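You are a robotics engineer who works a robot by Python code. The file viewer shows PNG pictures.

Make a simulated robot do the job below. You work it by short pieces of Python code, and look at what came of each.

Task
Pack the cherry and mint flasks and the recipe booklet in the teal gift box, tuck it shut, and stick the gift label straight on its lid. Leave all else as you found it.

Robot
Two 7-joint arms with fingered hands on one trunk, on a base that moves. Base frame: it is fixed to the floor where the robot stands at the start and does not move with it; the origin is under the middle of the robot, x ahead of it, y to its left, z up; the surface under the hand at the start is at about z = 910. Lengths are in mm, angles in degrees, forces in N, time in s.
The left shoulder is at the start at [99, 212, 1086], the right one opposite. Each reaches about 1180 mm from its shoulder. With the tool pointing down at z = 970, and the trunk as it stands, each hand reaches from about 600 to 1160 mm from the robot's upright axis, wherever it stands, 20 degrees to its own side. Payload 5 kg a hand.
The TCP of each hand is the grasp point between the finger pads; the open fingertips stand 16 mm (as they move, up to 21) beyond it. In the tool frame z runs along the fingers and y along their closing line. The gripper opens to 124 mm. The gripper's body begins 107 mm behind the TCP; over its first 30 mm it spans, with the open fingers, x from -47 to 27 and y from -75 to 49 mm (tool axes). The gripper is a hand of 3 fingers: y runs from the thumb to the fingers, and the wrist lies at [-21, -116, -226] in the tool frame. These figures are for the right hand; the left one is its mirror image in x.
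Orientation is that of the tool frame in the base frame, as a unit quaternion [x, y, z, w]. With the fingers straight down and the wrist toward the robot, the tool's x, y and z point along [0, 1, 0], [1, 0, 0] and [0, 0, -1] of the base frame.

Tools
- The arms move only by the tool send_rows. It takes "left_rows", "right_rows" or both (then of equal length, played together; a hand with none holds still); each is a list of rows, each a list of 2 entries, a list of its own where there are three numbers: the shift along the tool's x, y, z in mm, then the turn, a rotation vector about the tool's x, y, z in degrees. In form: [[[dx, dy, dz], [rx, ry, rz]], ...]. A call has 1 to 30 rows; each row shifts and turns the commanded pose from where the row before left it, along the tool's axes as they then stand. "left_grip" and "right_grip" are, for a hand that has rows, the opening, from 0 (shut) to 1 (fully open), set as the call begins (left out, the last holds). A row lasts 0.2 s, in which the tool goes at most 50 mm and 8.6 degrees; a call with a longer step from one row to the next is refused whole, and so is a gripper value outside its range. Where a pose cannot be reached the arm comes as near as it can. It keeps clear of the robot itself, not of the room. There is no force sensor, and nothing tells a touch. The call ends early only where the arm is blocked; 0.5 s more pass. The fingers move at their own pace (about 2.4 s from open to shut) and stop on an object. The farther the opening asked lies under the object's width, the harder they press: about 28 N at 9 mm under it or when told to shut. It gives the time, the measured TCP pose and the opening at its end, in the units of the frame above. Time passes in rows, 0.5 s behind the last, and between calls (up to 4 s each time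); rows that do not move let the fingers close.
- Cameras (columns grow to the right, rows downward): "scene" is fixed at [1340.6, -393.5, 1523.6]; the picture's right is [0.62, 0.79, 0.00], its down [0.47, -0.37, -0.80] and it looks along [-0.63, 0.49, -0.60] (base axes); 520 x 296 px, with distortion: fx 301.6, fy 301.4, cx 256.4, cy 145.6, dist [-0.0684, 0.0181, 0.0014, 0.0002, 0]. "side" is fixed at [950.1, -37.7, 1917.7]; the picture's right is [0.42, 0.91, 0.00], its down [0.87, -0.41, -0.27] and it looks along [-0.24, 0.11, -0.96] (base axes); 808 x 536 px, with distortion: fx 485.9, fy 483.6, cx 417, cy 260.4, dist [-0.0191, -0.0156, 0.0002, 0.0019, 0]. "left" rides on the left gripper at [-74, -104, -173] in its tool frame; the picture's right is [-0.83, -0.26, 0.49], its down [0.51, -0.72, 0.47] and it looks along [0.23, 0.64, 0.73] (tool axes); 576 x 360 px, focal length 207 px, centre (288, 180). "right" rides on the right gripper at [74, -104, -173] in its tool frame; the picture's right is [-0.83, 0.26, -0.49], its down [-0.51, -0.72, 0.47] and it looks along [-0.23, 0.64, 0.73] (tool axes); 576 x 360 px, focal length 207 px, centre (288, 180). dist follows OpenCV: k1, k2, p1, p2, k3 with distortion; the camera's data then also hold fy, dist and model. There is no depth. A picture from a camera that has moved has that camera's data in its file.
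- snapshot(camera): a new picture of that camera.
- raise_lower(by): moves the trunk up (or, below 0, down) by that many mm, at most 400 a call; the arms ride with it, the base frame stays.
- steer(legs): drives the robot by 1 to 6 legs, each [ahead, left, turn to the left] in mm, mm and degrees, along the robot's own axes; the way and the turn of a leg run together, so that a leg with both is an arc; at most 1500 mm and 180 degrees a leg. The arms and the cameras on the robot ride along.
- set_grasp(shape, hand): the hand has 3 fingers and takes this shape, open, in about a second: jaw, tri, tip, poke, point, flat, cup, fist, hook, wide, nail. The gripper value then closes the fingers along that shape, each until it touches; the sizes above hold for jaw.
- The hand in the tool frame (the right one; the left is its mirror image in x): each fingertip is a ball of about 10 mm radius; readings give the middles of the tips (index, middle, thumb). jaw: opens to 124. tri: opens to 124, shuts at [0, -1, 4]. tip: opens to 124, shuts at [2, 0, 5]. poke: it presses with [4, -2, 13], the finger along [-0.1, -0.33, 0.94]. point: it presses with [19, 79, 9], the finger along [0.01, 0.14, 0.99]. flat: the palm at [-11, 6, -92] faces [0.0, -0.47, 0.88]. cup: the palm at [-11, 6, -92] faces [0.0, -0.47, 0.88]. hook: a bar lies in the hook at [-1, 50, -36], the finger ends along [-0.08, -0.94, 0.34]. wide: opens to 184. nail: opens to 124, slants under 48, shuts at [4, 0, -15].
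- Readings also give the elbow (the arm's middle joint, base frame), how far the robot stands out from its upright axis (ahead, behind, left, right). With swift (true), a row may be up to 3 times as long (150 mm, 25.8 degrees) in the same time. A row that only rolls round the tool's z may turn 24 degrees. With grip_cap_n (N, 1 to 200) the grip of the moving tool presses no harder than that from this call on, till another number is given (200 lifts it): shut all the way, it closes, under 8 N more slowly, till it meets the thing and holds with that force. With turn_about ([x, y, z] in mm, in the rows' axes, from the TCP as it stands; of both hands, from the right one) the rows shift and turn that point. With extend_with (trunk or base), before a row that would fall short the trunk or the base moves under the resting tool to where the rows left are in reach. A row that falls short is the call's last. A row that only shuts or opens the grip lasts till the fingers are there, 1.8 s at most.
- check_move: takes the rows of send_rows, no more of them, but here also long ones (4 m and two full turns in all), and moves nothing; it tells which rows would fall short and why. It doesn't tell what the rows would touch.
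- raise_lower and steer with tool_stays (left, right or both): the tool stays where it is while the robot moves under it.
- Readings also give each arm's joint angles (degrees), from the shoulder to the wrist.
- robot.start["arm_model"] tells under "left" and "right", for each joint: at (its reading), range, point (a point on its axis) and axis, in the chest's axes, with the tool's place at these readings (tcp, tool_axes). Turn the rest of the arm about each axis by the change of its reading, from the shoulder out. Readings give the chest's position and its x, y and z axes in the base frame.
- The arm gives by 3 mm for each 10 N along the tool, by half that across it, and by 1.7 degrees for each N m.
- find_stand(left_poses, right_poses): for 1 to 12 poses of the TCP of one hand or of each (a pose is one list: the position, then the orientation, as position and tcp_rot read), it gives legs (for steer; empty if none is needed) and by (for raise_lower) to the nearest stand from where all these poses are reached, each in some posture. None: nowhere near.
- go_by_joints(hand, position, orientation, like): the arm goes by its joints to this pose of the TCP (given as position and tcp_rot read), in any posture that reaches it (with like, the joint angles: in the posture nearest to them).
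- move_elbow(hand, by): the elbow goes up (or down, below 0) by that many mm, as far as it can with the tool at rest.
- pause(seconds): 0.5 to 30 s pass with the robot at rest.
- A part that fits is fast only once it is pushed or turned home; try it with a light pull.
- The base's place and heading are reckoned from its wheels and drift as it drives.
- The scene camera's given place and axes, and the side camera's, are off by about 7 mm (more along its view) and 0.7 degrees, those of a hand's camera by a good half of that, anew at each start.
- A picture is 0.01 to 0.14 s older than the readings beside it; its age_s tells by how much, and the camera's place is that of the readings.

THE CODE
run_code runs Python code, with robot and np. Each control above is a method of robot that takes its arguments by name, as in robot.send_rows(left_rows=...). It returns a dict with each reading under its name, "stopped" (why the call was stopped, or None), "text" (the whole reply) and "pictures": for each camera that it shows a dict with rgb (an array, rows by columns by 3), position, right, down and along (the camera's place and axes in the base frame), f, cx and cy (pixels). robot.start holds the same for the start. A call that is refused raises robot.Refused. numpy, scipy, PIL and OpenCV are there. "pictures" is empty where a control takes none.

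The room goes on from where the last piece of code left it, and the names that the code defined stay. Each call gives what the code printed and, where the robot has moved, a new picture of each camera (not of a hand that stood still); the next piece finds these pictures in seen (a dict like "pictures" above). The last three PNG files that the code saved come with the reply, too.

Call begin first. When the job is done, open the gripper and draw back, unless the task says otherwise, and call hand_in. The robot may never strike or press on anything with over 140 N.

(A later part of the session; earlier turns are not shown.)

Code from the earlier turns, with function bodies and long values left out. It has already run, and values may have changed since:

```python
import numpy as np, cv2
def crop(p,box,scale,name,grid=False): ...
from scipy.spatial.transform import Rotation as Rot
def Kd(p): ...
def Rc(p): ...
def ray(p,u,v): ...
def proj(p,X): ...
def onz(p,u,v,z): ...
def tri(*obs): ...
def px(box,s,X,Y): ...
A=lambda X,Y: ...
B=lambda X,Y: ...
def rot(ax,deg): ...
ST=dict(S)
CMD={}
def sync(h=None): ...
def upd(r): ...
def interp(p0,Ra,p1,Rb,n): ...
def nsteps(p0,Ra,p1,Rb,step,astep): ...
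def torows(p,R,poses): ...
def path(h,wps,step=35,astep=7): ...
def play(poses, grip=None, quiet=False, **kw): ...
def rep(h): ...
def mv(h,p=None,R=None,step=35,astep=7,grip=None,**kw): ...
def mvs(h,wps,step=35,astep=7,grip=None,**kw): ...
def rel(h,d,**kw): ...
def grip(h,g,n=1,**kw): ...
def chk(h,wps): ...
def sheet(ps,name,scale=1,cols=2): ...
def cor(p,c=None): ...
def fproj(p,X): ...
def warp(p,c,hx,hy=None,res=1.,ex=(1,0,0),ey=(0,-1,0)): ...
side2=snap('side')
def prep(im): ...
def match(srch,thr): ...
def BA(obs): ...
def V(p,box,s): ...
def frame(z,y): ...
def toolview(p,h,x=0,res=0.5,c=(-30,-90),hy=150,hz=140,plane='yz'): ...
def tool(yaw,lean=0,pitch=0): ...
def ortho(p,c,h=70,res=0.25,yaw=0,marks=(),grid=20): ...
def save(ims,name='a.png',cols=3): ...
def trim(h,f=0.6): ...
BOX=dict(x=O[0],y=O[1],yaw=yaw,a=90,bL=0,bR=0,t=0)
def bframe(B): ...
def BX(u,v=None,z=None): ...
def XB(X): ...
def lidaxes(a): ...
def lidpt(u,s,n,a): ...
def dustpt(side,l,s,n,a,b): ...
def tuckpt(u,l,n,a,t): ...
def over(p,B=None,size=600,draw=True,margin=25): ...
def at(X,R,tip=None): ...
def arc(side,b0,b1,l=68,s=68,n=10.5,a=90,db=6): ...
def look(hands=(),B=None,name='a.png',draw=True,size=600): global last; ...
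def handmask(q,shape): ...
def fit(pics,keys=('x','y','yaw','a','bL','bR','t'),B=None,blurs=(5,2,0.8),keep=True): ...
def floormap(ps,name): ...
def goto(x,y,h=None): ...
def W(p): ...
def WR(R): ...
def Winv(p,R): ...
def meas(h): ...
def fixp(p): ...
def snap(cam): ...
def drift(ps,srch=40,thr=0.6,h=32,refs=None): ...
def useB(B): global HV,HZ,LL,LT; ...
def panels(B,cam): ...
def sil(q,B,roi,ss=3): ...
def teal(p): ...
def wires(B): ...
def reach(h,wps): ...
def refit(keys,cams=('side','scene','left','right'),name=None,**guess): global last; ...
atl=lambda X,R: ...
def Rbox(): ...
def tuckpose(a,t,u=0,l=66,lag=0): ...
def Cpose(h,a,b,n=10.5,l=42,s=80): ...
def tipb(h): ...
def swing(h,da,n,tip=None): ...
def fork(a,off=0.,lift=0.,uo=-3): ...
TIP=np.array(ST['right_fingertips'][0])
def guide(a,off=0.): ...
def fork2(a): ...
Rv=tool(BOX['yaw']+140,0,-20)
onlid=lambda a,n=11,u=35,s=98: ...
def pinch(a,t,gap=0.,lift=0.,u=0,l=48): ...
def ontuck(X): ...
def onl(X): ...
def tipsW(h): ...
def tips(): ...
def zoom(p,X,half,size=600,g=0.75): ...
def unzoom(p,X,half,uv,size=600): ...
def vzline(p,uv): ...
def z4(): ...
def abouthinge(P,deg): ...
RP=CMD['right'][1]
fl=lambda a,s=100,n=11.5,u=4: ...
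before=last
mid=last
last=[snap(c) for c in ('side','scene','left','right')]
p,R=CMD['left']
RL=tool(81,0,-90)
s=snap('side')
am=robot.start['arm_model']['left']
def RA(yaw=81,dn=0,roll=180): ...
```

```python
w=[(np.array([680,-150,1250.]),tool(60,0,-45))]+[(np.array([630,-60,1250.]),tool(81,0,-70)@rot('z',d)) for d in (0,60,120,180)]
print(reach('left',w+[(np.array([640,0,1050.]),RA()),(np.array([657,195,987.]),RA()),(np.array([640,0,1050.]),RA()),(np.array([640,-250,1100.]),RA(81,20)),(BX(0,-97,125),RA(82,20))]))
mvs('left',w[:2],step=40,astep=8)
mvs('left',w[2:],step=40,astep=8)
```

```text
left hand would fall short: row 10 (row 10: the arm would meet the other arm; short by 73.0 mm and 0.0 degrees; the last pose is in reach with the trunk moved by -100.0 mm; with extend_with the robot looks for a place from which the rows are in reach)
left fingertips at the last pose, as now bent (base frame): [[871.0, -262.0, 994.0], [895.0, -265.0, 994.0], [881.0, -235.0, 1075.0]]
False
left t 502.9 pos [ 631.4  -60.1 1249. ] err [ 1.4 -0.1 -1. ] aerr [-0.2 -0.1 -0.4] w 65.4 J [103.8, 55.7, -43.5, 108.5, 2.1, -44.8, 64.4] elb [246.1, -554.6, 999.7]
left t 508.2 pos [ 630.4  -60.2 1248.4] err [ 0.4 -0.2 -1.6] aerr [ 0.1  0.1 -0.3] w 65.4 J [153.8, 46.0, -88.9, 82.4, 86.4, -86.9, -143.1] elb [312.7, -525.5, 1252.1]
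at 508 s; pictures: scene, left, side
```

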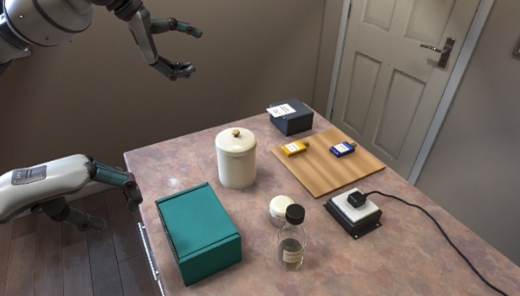

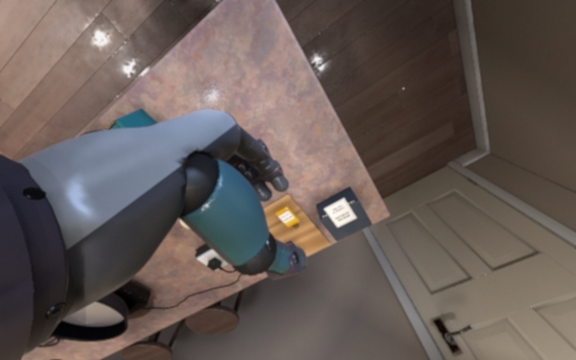

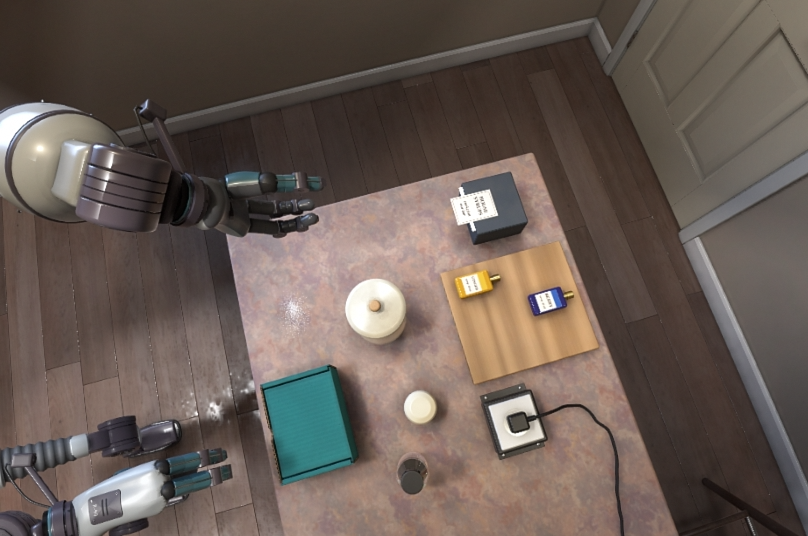

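```python
mvs('left',[(np.array([640,60,1120.]),RA(81,10))],step=30)
L1=snap('left')
mvs('left',[(np.array([640,90,990.]),RA(81,0))],step=25)
L2=snap('left')
LC=np.array([665,225,986.])
save([zoom(L1,LC,55,700,1),zoom(L2,LC,70,700,1)],'b.png')
```

```text
left t 509.9 pos [ 640.5   57.9 1119.7] err [ 0.5 -2.1 -0.3] aerr [-0.1 -0.3 -0.3] w 65.4 J [142.6, 44.0, -92.8, 76.8, 75.0, -65.2, -142.8] elb [328.7, -488.4, 1184.8]
left t 511.6 pos [640.7  88.6 990.6] err [ 0.7 -1.4  0.6] aerr [ 0.1 -0.3 -0.1] w 64.9 J [130.9, 46.0, -94.9, 80.4, 55.7, -48.2, -129.8] elb [317.6, -486.3, 1110.7]
at 512 s; pictures: scene, left, side, b.png
```

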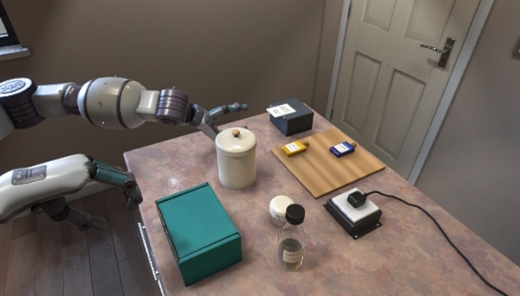

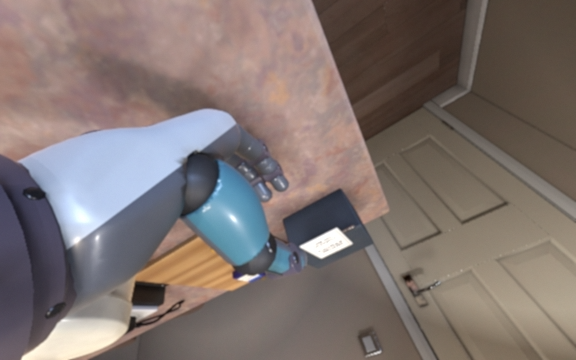

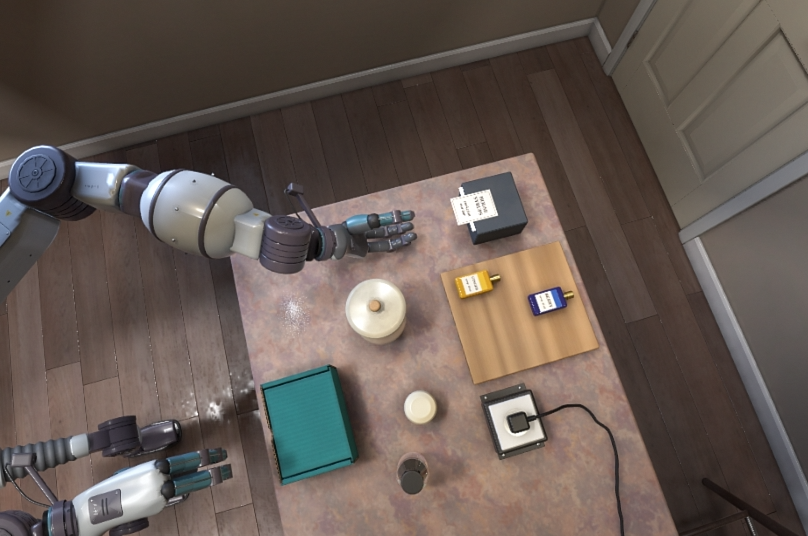

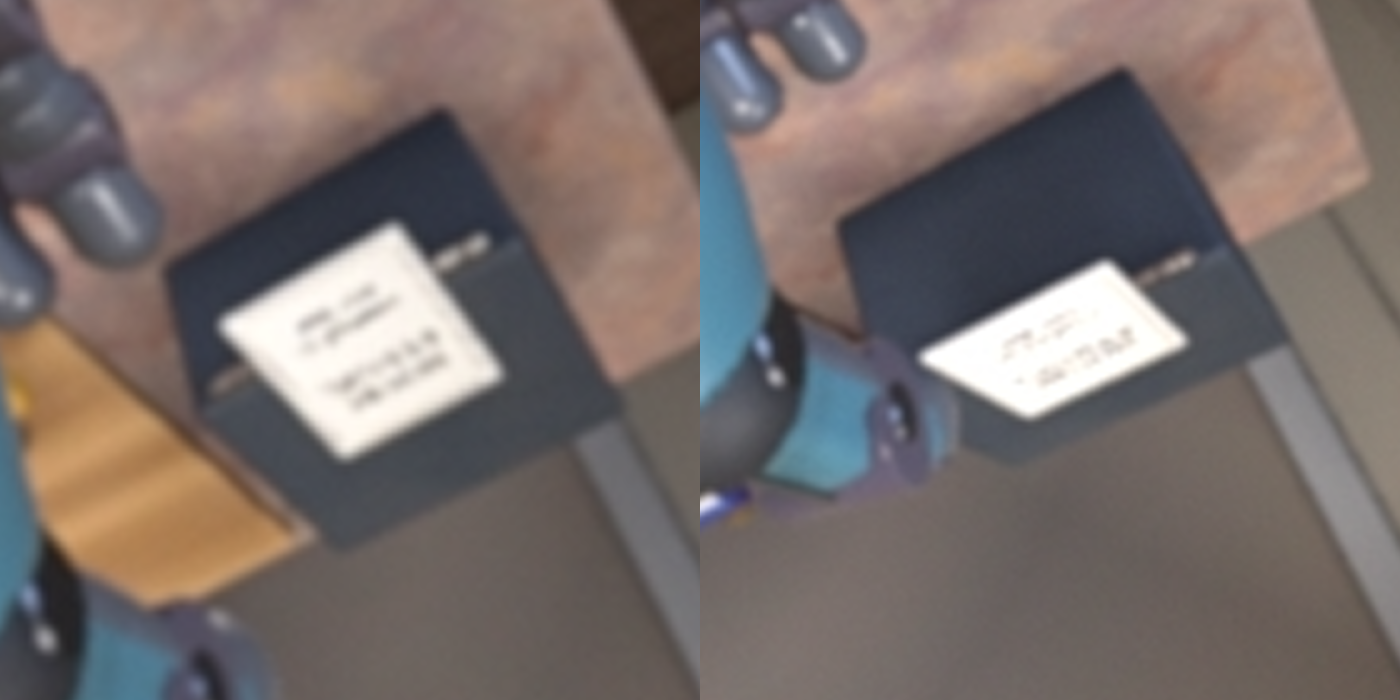

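```python
S=snap('side'); SC=snap('scene')
uz=lambda p,h,uv:unzoom(p,LC,h,uv,700)
s_=lambda uv:unzoom(S,np.array([680,250,986.]),55,uv,700)
obs={'nearL':((393,219),(412,257),(117,273)),'nearR':((216,322),(216,357),(169,446)),'farL':((505,376),(490,343),(372,212)),'farR':((342,463),(330,421),(426,383)),
 'barL':((490,240),(496,259),(186,200)),'barR':((210,390),None,(270,482))}
LP={}
for k,(a,b,c) in obs.items():
    o=[(cor(L1),*uz(L1,55,a))]+([(cor(L2),*uz(L2,70,b))] if b else [])
    if b: print(k,'hand only',tri(*o))
    LP[k]=tri(*o,(cor(S),*s_(c))); print(k,LP[k])
for nm,p,h,uv in (('blkL',L2,70,(428,67)),('blkR',L2,70,(136,219)),('blkL',L1,55,(443,107)),('blkR',L1,55,(163,272))):
    print(nm,np.round(onz(cor(p),*uz(p,h,uv),910),1))
print(np.round(onz(cor(S),*s_((270,570)),910),1))
```

```text
nearL hand only (array([622.9, 189.8, 985.9]), [array([ 0.1, -0. ]), array([-0.1,  0. ])])
nearL (array([623.9, 193.2, 983.8]), [array([0.3, 0.4]), array([-0.2, -0.4]), array([-0.2,  0.1])])
nearR hand only (array([684.4, 180.1, 986.4]), [array([-0.2,  0. ]), array([ 0.3, -0.1])])
nearR (array([685.4, 182.1, 985.1]), [array([-0. ,  0.3]), array([ 0.3, -0.4]), array([-0.2,  0.2])])
farL hand only (array([638.9, 277.7, 986.8]), [array([-0.3,  0.1]), array([ 0.4, -0.1])])
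farL (array([639.3, 278.5, 986.2]), [array([-0.3,  0.2]), array([ 0.2, -0.3]), array([-0. , -0.2])])
farR hand only (array([700.4, 267.5, 987.7]), [array([-0.,  0.]), array([ 0., -0.])])
farR (array([700.4, 267. , 987.8]), [array([-0.1, -0.1]), array([-0.1,  0. ]), array([ 0.1, -0.3])])
barL hand only (array([609.1, 220.6, 985.8]), [array([-0.5,  0.2]), array([ 0.7, -0.3])])
barL (array([610. , 225. , 983.4]), [array([-0.2,  0.7]), array([ 0.7, -0.8]), array([-0.2,  0.3])])
barR (array([708.5, 207.6, 981.2]), [array([-0., -0.]), array([ 0., -0.])])
blkL [604.1 236.4 910. ]
blkR [719.3 212.8 910. ]
blkL [603.8 234.2 910. ]
blkR [720.2 215.7 910. ]
[718.6 212.  910. ]
at 512 s; pictures: none, as the robot has not moved
```

```python
LY=80.3; NE=np.array([653.9,185.5,986.]); eL=rot('z',LY)@[1,0,0]
RG=RA(LY,0)
mv('left',NE-eL*50,RG,step=15,grip=0.22)
upd(robot.pause(seconds=1)); L3=snap('left')
mv('left',NE-eL*22,RG,step=10); trim('left',1.0) if False else None
L4=snap('left'); print(ST['left_fingertips'],ST['left_grip_width'])
save([zoom(L3,LC,70,700,1),zoom(L4,LC,70,700,1)],'b.png')
```

```text
left t 513.0 pos [648.4 135.  984.8] err [ 2.9 -1.2 -1.2] aerr [ 0.1 -0.3  0.1] w 26.6 J [130.1, 40.8, -95.0, 69.9, 60.1, -44.6, -136.2] elb [354.9, -460.5, 1106.5]
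left t 515.2 pos [653.2 163.3 984.7] err [ 3.  -0.5 -1.3] aerr [ 0.  -0.3 -0.4] w 26.1 J [129.3, 37.2, -93.9, 62.4, 63.8, -42.8, -141.9] elb [381.0, -447.8, 1103.2]
[[-7.9, 23.0, 4.6], [14.2, 23.7, 4.9], [0.6, -23.6, 3.9]] 26.1
at 515 s; pictures: scene, left, side, b.png
```

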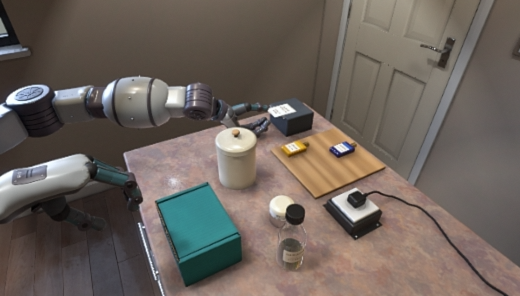

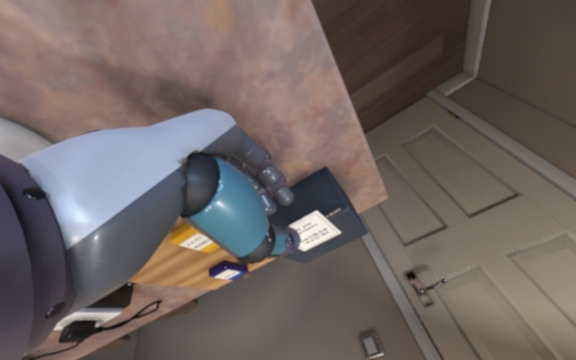

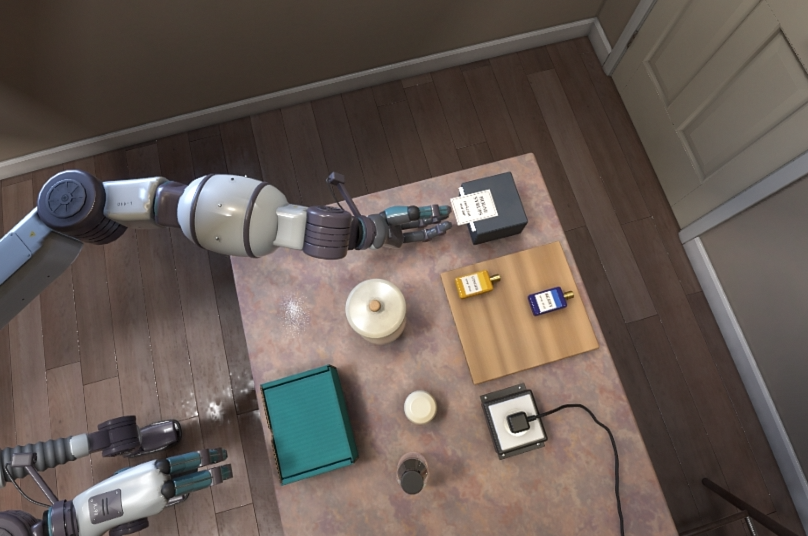

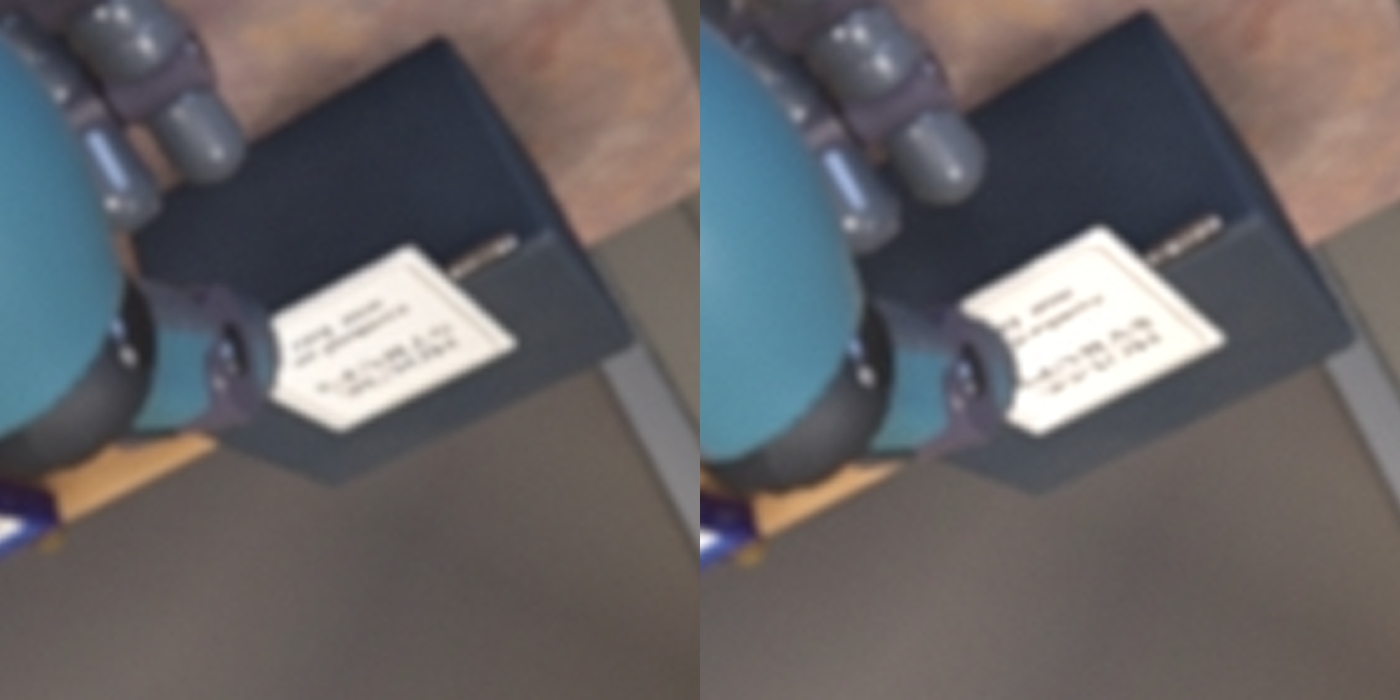

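```python
o={'nearL':((393,219),(412,257),(408,243),(400,222)),'farL':((505,376),(490,343),(518,345),(528,340)),'farR':((342,463),(330,421),(338,435),(337,437)),'barL':((490,240),(496,259),(517,240),(521,220))}
for k,v in o.items():
    X,res=tri(*[(cor(p),*uz(p,h,uv)) for p,h,uv in zip((L1,L2,L3,L4),(55,70,70,70),v)]); print(k,np.round(X,1),res,'along',round((X-NE)@eL,1))
S=snap('side'); SC=snap('scene')
T=tipsW('left'); print(np.round(T,1))
def mark(p,X,half,pts,size=700,g=1):
    im=zoom(p,X,half,size,g).copy(); c=fproj(cor(p),[X])[0]; s=size/(2*half)
    for P in pts:
        P,r=(P if isinstance(P,tuple) else (P,0))
        u=(fproj(cor(p),[P])[0]-c)*s+size/2
        rr=max(2,int(r*p['f']/((P-cor(p)['position'])@np.array(cor(p)['along']))*s))
        cv2.circle(im,(int(u[0]),int(u[1])),rr,(255,255,0),1)
    return im
pts=[(t,10) for t in T]+[np.array(q) for q in ((622.9,189.8,985.9),(684.4,180.1,986.4),(638.9,277.7,986.8),(700.4,267.5,987.7))]
save([mark(S,NE,35,pts,600),mark(SC,NE,22,pts,600),mark(L4,NE,50,pts,600)],'b.png')
```

```text
nearL [622.9 188.5 986.7] [array([-0.2, -0.1]), array([-0.3,  0.3]), array([-0.3, -0.7]), array([1.1, 0.5])] along -2.2
farL [638.9 277.4 986.7] [array([-0.4,  0.1]), array([ 0.3, -0.2]), array([-0.5, -0.6]), array([0.7, 0.8])] along 88.1
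farR [700.4 267.1 987.6] [array([-0.2, -0.1]), array([-0.2, -0.1]), array([-0.3, -0.6]), array([0.7, 0.8])] along 88.2
barL [609.1 220.9 985. ] [array([-0.6,  0.1]), array([ 0.6, -0.7]), array([-0.6, -0.4]), array([0.9, 1.2])] along 27.4
[[ 646.3  169.2  961.7]
 [ 668.1  165.6  961.1]
 [ 654.3  167.  1008.3]]
at 515 s; pictures: b.png
```

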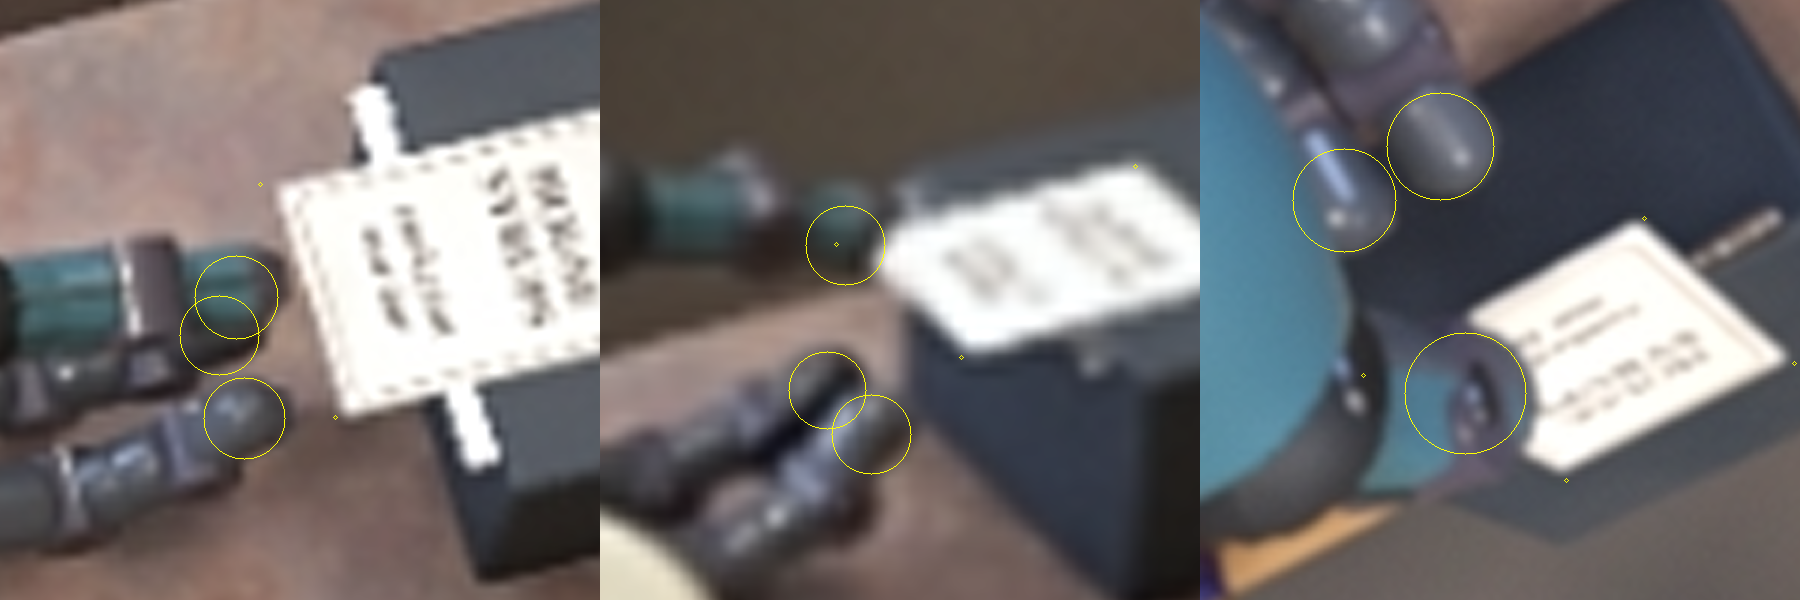

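```python
trim('left',0.7)
mv('left',NE+eL*5.5+[0,0,0.3],RG,step=6)
L5=snap('left'); S5=snap('side')
print(np.round(tipsW('left'),1),np.round((tipsW('left')-NE)@eL,1))
save([mark(S5,NE,35,[],600),mark(snap('scene'),NE,22,[],600),mark(L5,NE,50,[],600)],'b.png')
```

```text
left t 516.5 pos [655.4 192.4 985.1] err [ 0.6  1.5 -1.2] aerr [ 0.1 -0.2 -0.4] w 26.1 J [129.0, 33.0, -94.1, 54.0, 68.3, -40.9, -147.7] elb [414.0, -434.1, 1103.6]
[[ 648.5  198.3  962.1]
 [ 670.3  194.8  961.4]
 [ 656.6  196.1 1008.7]] [11.8 11.9 10.9]
at 517 s; pictures: scene, left, side, b.png
```

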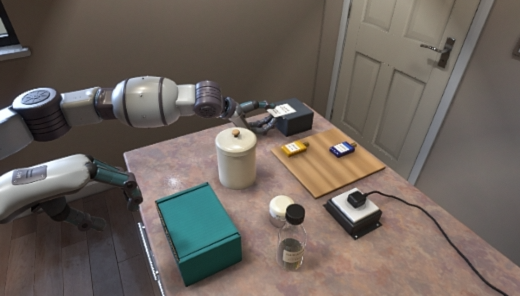

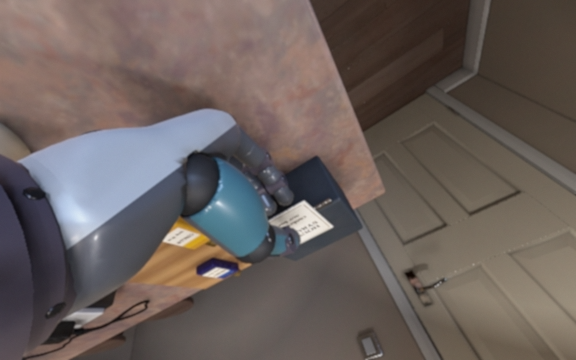

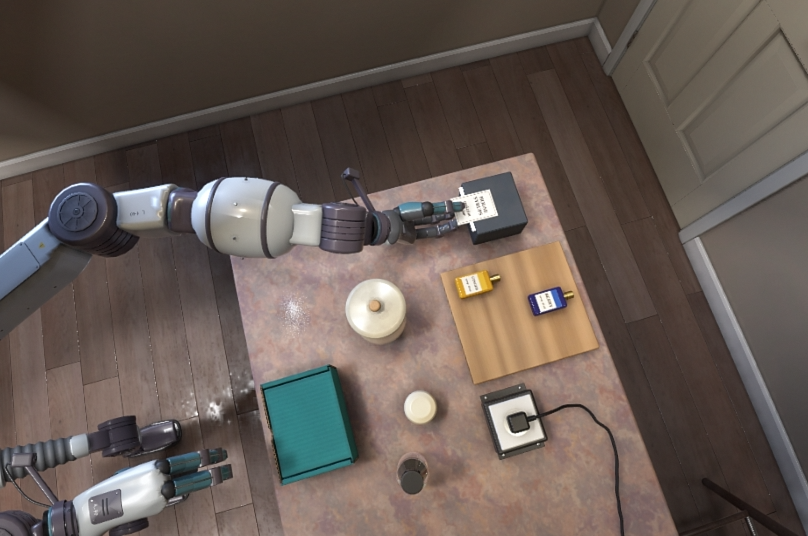

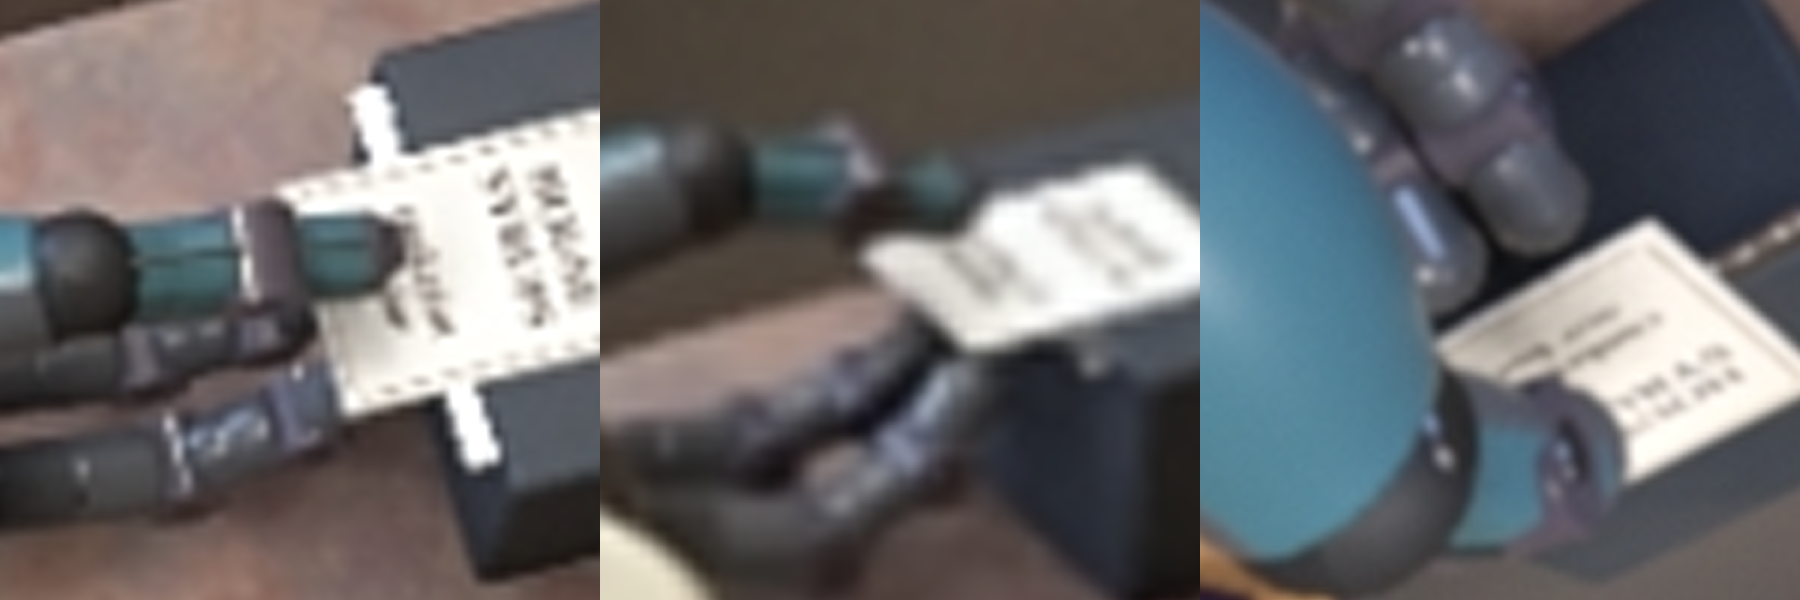

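```python
mv('left',NE+eL*4.3+[0,0,1.0],RG,step=6,quiet=True)
grip('left',0,n=4,grip_cap_n=12)
L6=snap('left'); S6=snap('side')
print(ST['left_fingertips'],np.round((tipsW('left')-NE)@eL,1))
save([mark(S6,NE+eL*30,35,[],600),mark(snap('scene'),NE+eL*20,25,[],600),mark(L6,NE+eL*20,50,[],600)],'b.png')
```

```text
left t 518.9 pos [654.9 191.  986.5] err [ 0.3  1.3 -0.5] aerr [ 0.  -0.3 -0.4] w 0.0 J [129.1, 33.2, -94.1, 54.3, 68.1, -41.0, -147.5] elb [413.3, -432.7, 1102.4]
[[-9.3, 6.2, 5.4], [16.0, 4.8, 5.8], [0.0, -10.6, 4.6]] [11.1 11.3 10.2]
at 519 s; pictures: scene, left, side, b.png
```

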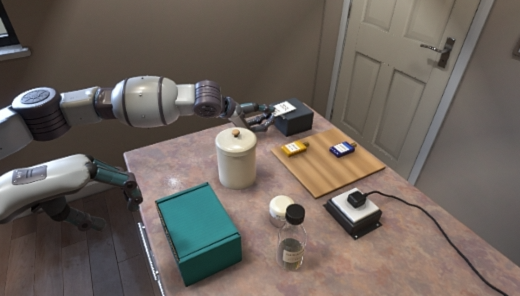

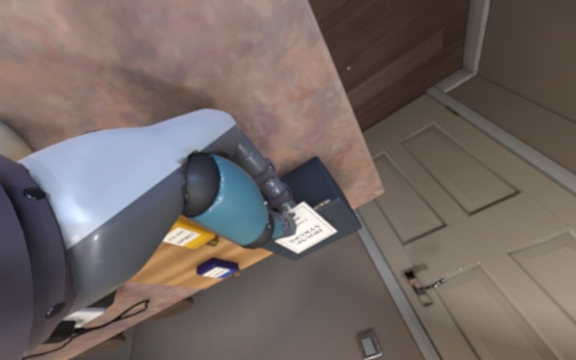

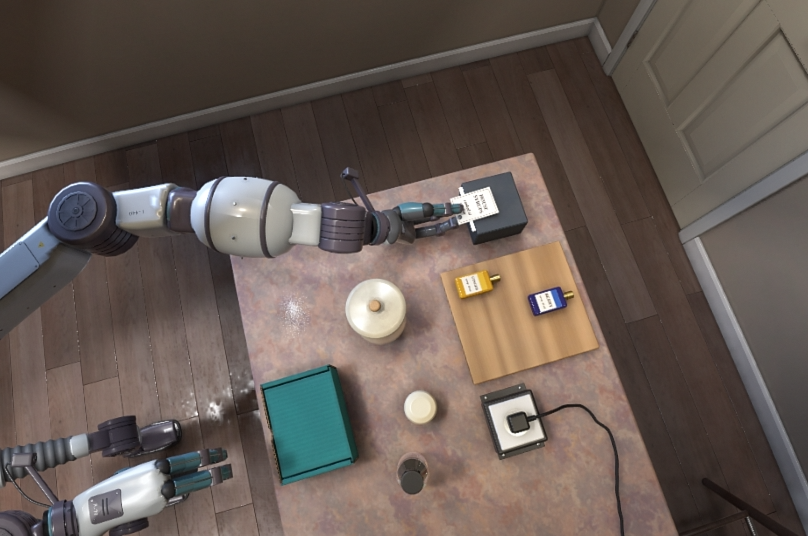

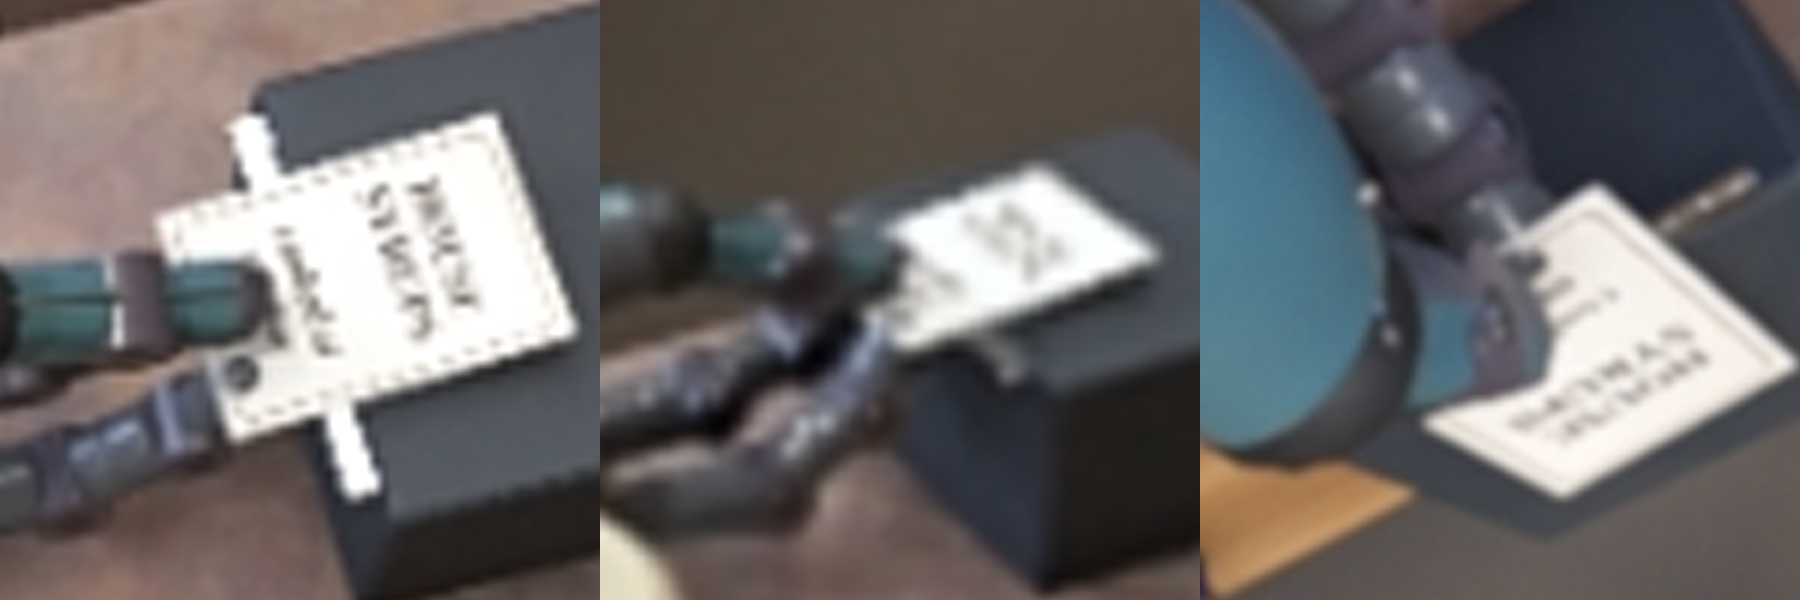

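```python
p,R=CMD['left']
mvs('left',[(p-eL*8+[0,0,12],R),(p-eL*40+[0,0,45],R)],step=5)
L7=snap('left'); S7=snap('side'); SC7=snap('scene')
c=meas('left')[0]+eL*35
print(ST['left_fingertips'])
save([mark(S7,c,35,[],600),mark(SC7,c,25,[],600),mark(L7,c,60,[],600)],'b.png')
```

```text
left t 522.0 pos [ 648.1  151.  1031.6] err [ 0.2  0.6 -0.4] aerr [ 0.1 -0.1 -0.3] w 0.0 J [132.4, 38.7, -93.4, 65.2, 65.2, -46.2, -142.6] elb [371.7, -453.9, 1127.9]
[[-9.3, 6.2, 5.4], [14.6, 5.5, 4.9], [0.0, -10.6, 4.6]]
at 522 s; pictures: scene, left, side, b.png
```

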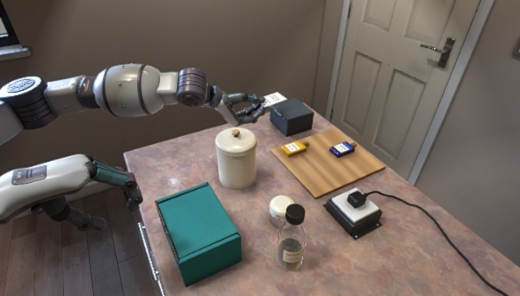

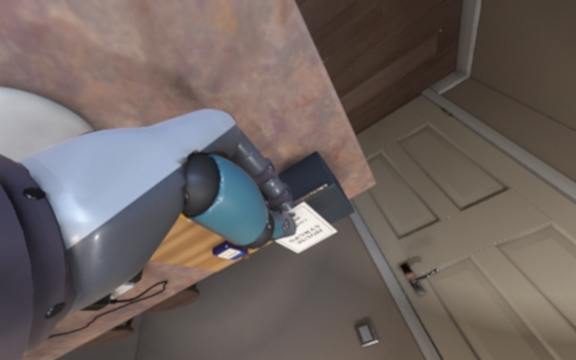

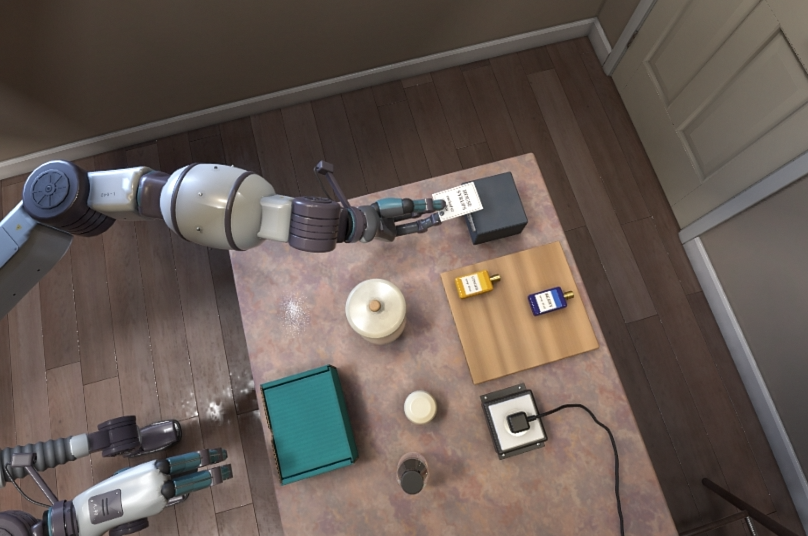

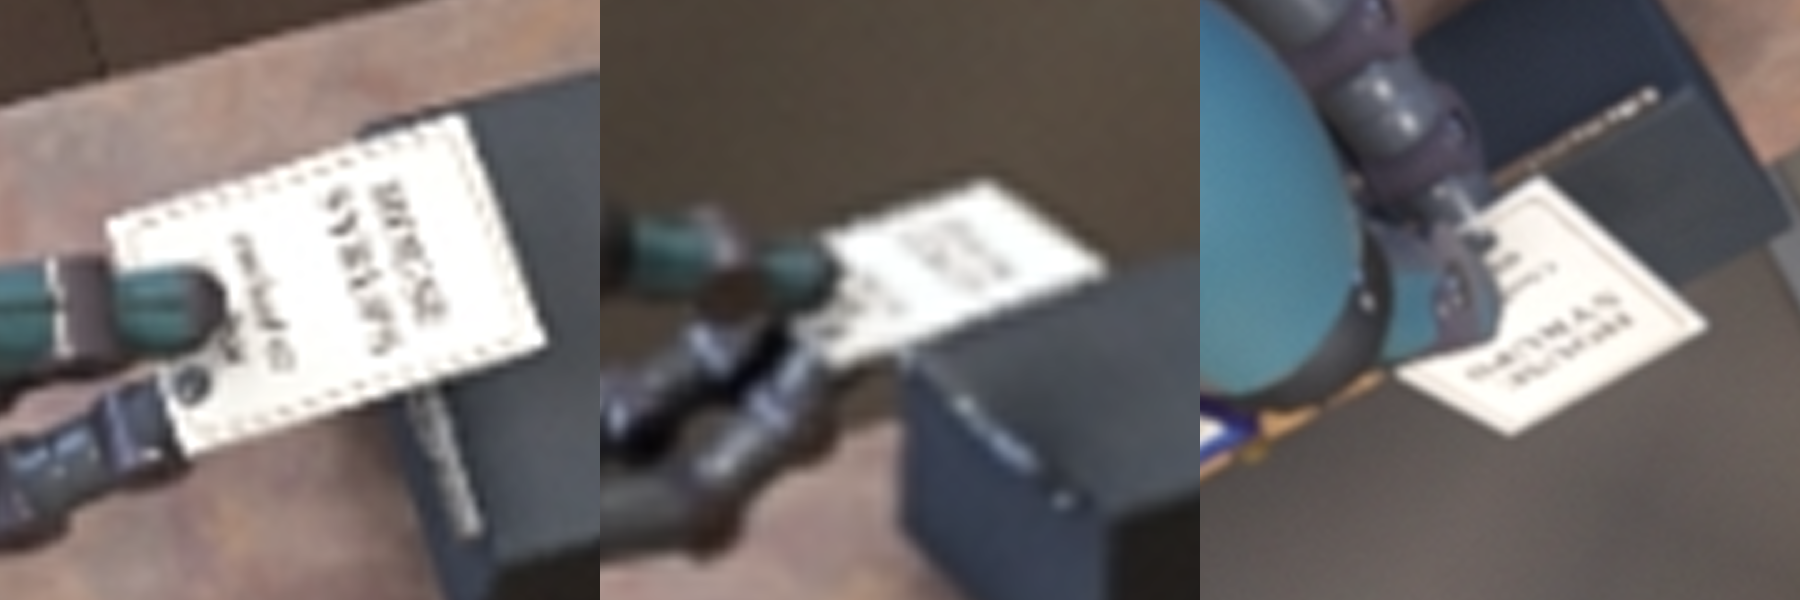

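```python
from scipy.optimize import least_squares
LW,LLn=62.,89.
LCN={'nL':(-LW/2,-LLn/2,0),'nR':(LW/2,-LLn/2,0),'fL':(-LW/2,LLn/2,0),'fR':(LW/2,LLn/2,0)}
def fitlabel(obs,p0,R0_):
    def res(x):
        R=Rot.from_rotvec(x[3:]).as_matrix()@R0_
        return np.concatenate([fproj(q,[x[:3]+R@np.array(LCN[k])])[0]-uv for q,k,uv in obs])
    r=least_squares(res,np.r_[p0,0,0,0]); print('res',np.round(r.fun,1))
    return r.x[:3],Rot.from_rotvec(r.x[3:]).as_matrix()@R0_
ob=[]
for p,h,d in ((S7,35,{'nL':(107,218),'fL':(460,112),'fR':(547,346),'nR':(187,456)}),(SC7,25,{'fL':(385,178),'fR':(512,268),'nR':(228,368)}),(L7,60,{'nL':(337,175),'fL':(509,323),'fR':(308,437)})):
    for k,uv in d.items(): ob.append((cor(p),k,unzoom(p,c,h,uv)))
pl,Rl=fitlabel(ob,c,rot('z',LY-90))
p,R=meas('left'); lt_p=R.T@(pl-p); lt_R=R.T@Rl
print(np.round(pl,1),np.round(Rot.from_matrix(Rl).as_euler('ZXY',degrees=True),1)); print(np.round(lt_p,1)); print(np.array2string(lt_R,precision=3))
pl2,Rl2=fitlabel([o for o in ob[7:]]+ob[:4],c,rot('z',LY-90)); print(np.round(pl2,1),np.round(Rot.from_matrix(Rl2).as_euler('ZXY',degrees=True),1))
save([ortho(S7,BX(0,-62,94),100,0.25,BOX['yaw']),ortho(SC7,BX(0,-62,94),100,0.25,BOX['yaw'])],'b.png')
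```

```text
res [-1.2  0.2  0.8 -0.5  0.8 -0.3 -1.2  0.2  0.5  1.   0.   0.4  0.5  0.  -0.   0.1 -0.1  0.2  0.4 -0. ]
[ 653.9  190.9 1037.4] [-8.   3.9 -2.4]
[-1.2 -5.7 40.3]
[[ 0.999 -0.036 -0.039]
 [-0.041 -0.067 -0.997]
 [ 0.033  0.997 -0.068]]
res [-0.   0.1 -0.3 -0.   0.3 -0.2 -1.   0.2  1.  -0.3  1.  -0.2 -1.   0.2]
[ 654.1  191.2 1037.1] [-8.1  3.7 -2.6]
at 522 s; pictures: b.png
```

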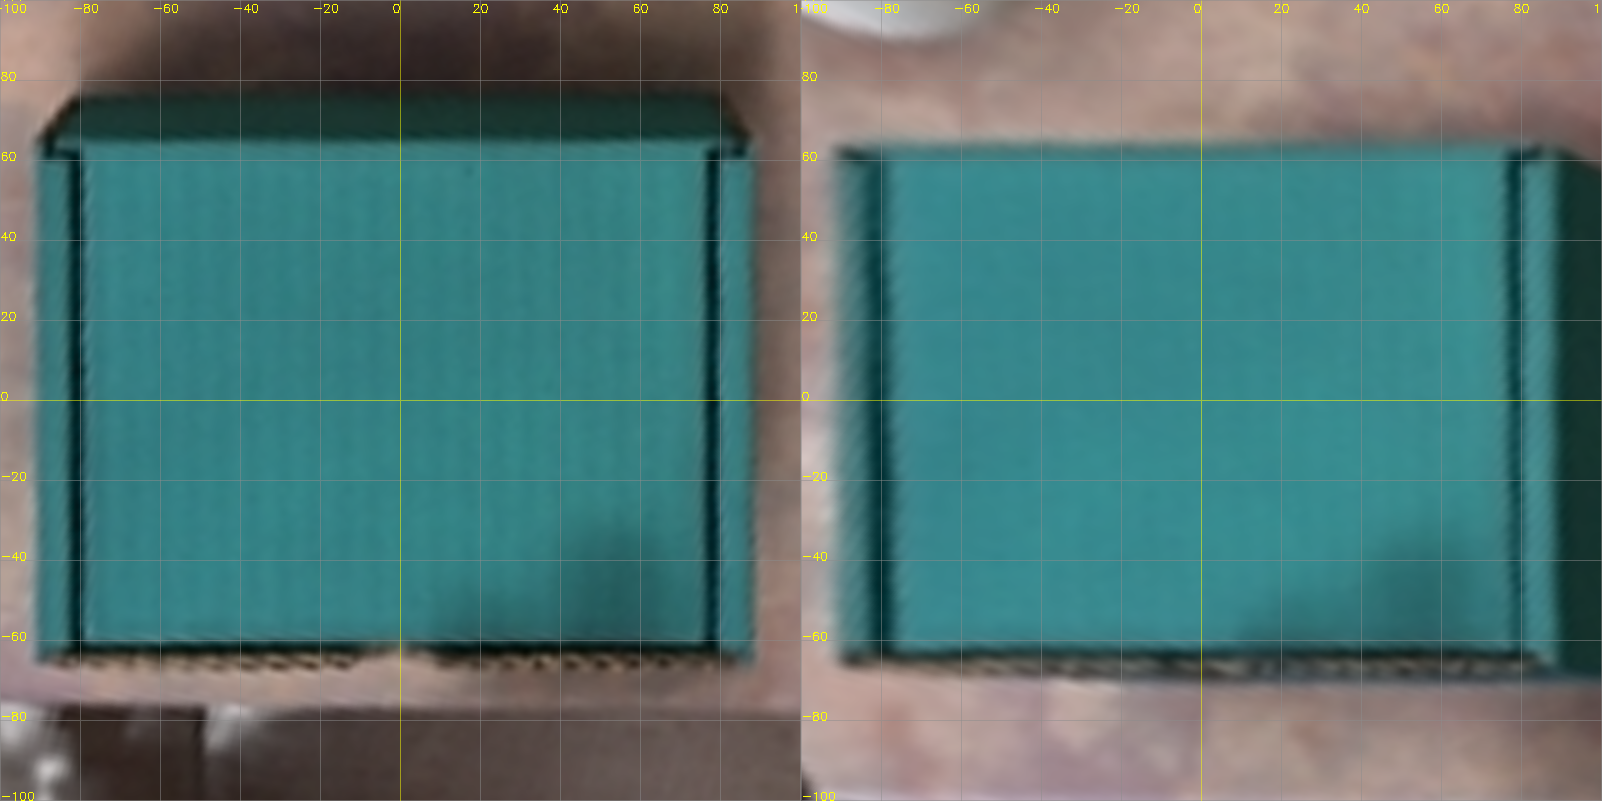

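```python
print(np.round(Rbox().T@Rv,2))
RK=tool(BOX['yaw']+180,0,-15)
print(np.round(Rbox().T@RK,2))
w=[(BX(90,-150,260),tool(120,0,-20)),(BX(110,-40,250),RK)]
print(reach('right',w+[at(BX(0,-22,140),RK,TIP),at(BX(0,-22,103),RK,TIP),at(BX(-25,-100,103),RK,TIP)]))
grip('right',1.0,n=2)
upd(robot.set_grasp(shape='poke',hand='right')); upd(robot.pause(seconds=2.5)); print(ST['right_fingertips'],ST['right_shape'])
mvs('right',w,step=30,astep=7)
```

```text
[[-0.6 -0.7 -0.3]
 [-0.8  0.6  0.2]
 [ 0.   0.3 -0.9]]
[[ 0.  -1.  -0.3]
 [-1.  -0.  -0. ]
 [ 0.   0.3 -1. ]]
True
right t 527.9 pos [ 917.5 -374.9 1121.2] err [-1.  -0.6  1.2] aerr [-0.2 -0.2  0.1] w 117.9 J [150.7, 39.3, -86.5, 132.9, 53.7, -92.5, 90.0] elb [1328.0, -622.0, 1249.9]
[[5.6, 1.4, 3.9], [-12.0, -3.1, -56.2], [7.9, -5.4, -50.3]] poke
right t 535.6 pos [1029.3 -230.7 1159.9] err [-0.8 -2.1 -0.1] aerr [-0.1  0.1 -0.1] w 0.2 J [134.4, 36.5, -69.0, 70.8, 129.3, -83.5, -48.8] elb [1316.1, -572.6, 1157.3]
at 536 s; pictures: scene, right, left, side
```

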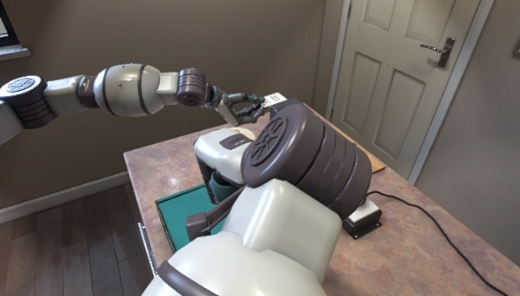

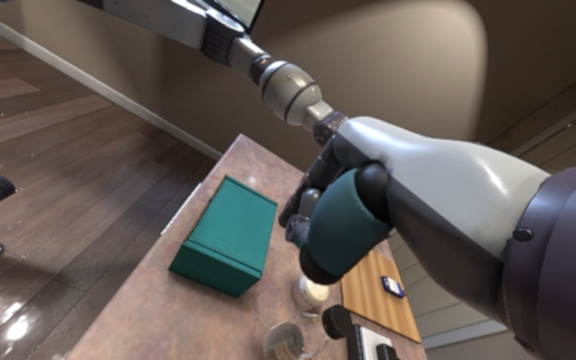

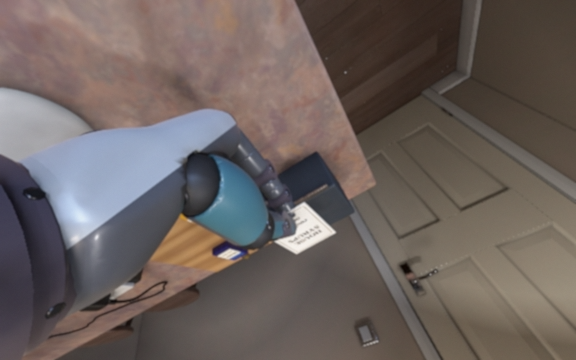

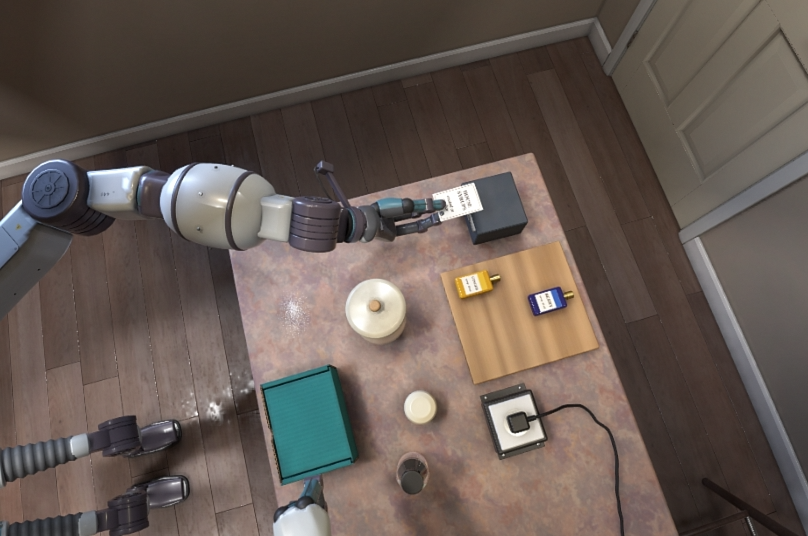

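```python
upd(robot.move_elbow(hand='right',by=70)); rep('right')
def labpose(h,sig=26,du=0,dv=0,dyaw=0,droll=0,zl=95.5):
    Rl=Rbox()@rot('z',dyaw)@rot('x',-sig)@rot('y',droll); pc=BX(-1+du,-16+dv,zl+h)-45*Rl[:,1]
    R=Rl@lt_R.T; return pc-R@lt_p,R
w=[(np.array([625,0,1080.]),RG),(np.array([620,-230,1120.]),RA(81,20)),(np.array([720,-300,1120.]),RA(81,28)),labpose(70),labpose(45)]
print(reach('left',w+[labpose(0),(labpose(0)[0]+Rbox()@[0,-70,0],labpose(0)[1])]))
print(np.round(XB(labpose(0)[0]),1))
```

```text
right t 536.9 pos [1030.7 -230.9 1159.6] err [ 0.6 -2.3 -0.4] aerr [-0.  -0.2 -0.3] w 0.2 J [145.8, 38.2, -89.6, 70.9, 143.4, -76.7, -55.7] elb [1323.2, -602.1, 1215.9]
True
[ -1.3 -94.3 130.3]
at 537 s; pictures: scene, left, side
```

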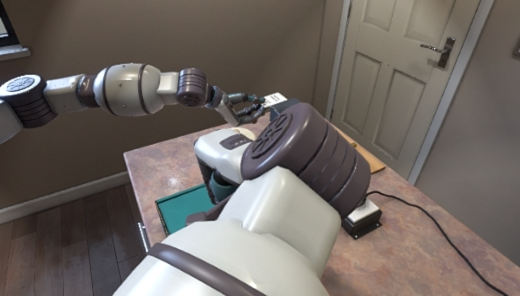

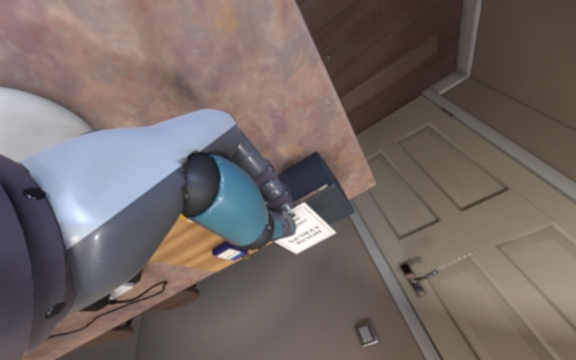

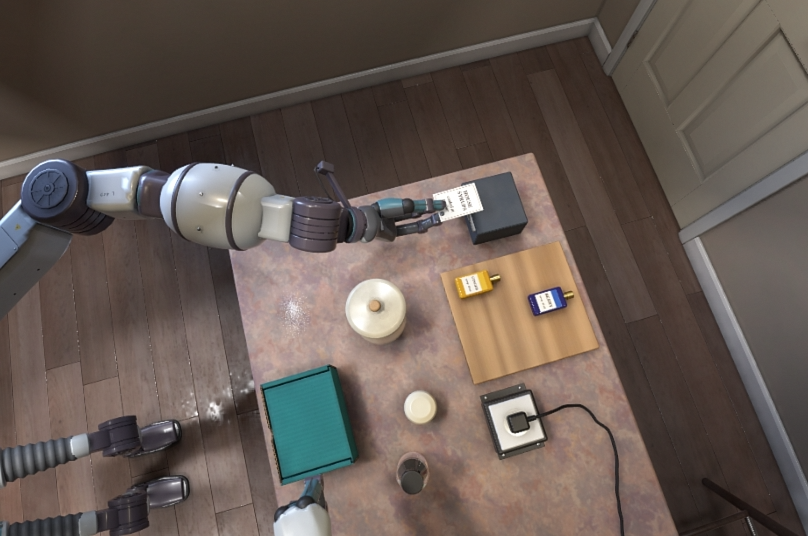

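```python
mvs('left',w[:3],step=25,astep=4)
mvs('left',w[3:],step=18,astep=3)
def labnow():
    p,R=meas('left'); return p+R@lt_p,R@lt_R
def labc(pl,Rl): return [pl+Rl@np.array(LCN[k]) for k in ('nL','fL','fR','nR')]
S8,L8,R8=snap('side'),snap('left'),snap('right')
c=labnow()[0]; pts=labc(*labnow())
save([mark(S8,c,45,pts,600),mark(R8,c+[0,-30,0],70,pts,600),mark(L8,c,60,pts,600)],'b.png')
```

```text
left t 541.8 pos [ 717.7 -299.6 1120.6] err [-2.3  0.4  0.6] aerr [ 0.3 -0.3  0.1] w 0.0 J [151.2, 52.5, -85.7, 121.3, 91.7, -93.6, -110.3] elb [272.7, -544.8, 1219.4]
left t 545.0 pos [ 909.9 -265.6 1085.9] err [-2.4  1.   0.6] aerr [ 0.1 -0.2  0. ] w 0.0 J [147.8, 29.0, -88.8, 106.5, 88.5, -91.0, -104.0] elb [440.8, -453.4, 1243.5]
at 545 s; pictures: scene, left, side, b.png
```

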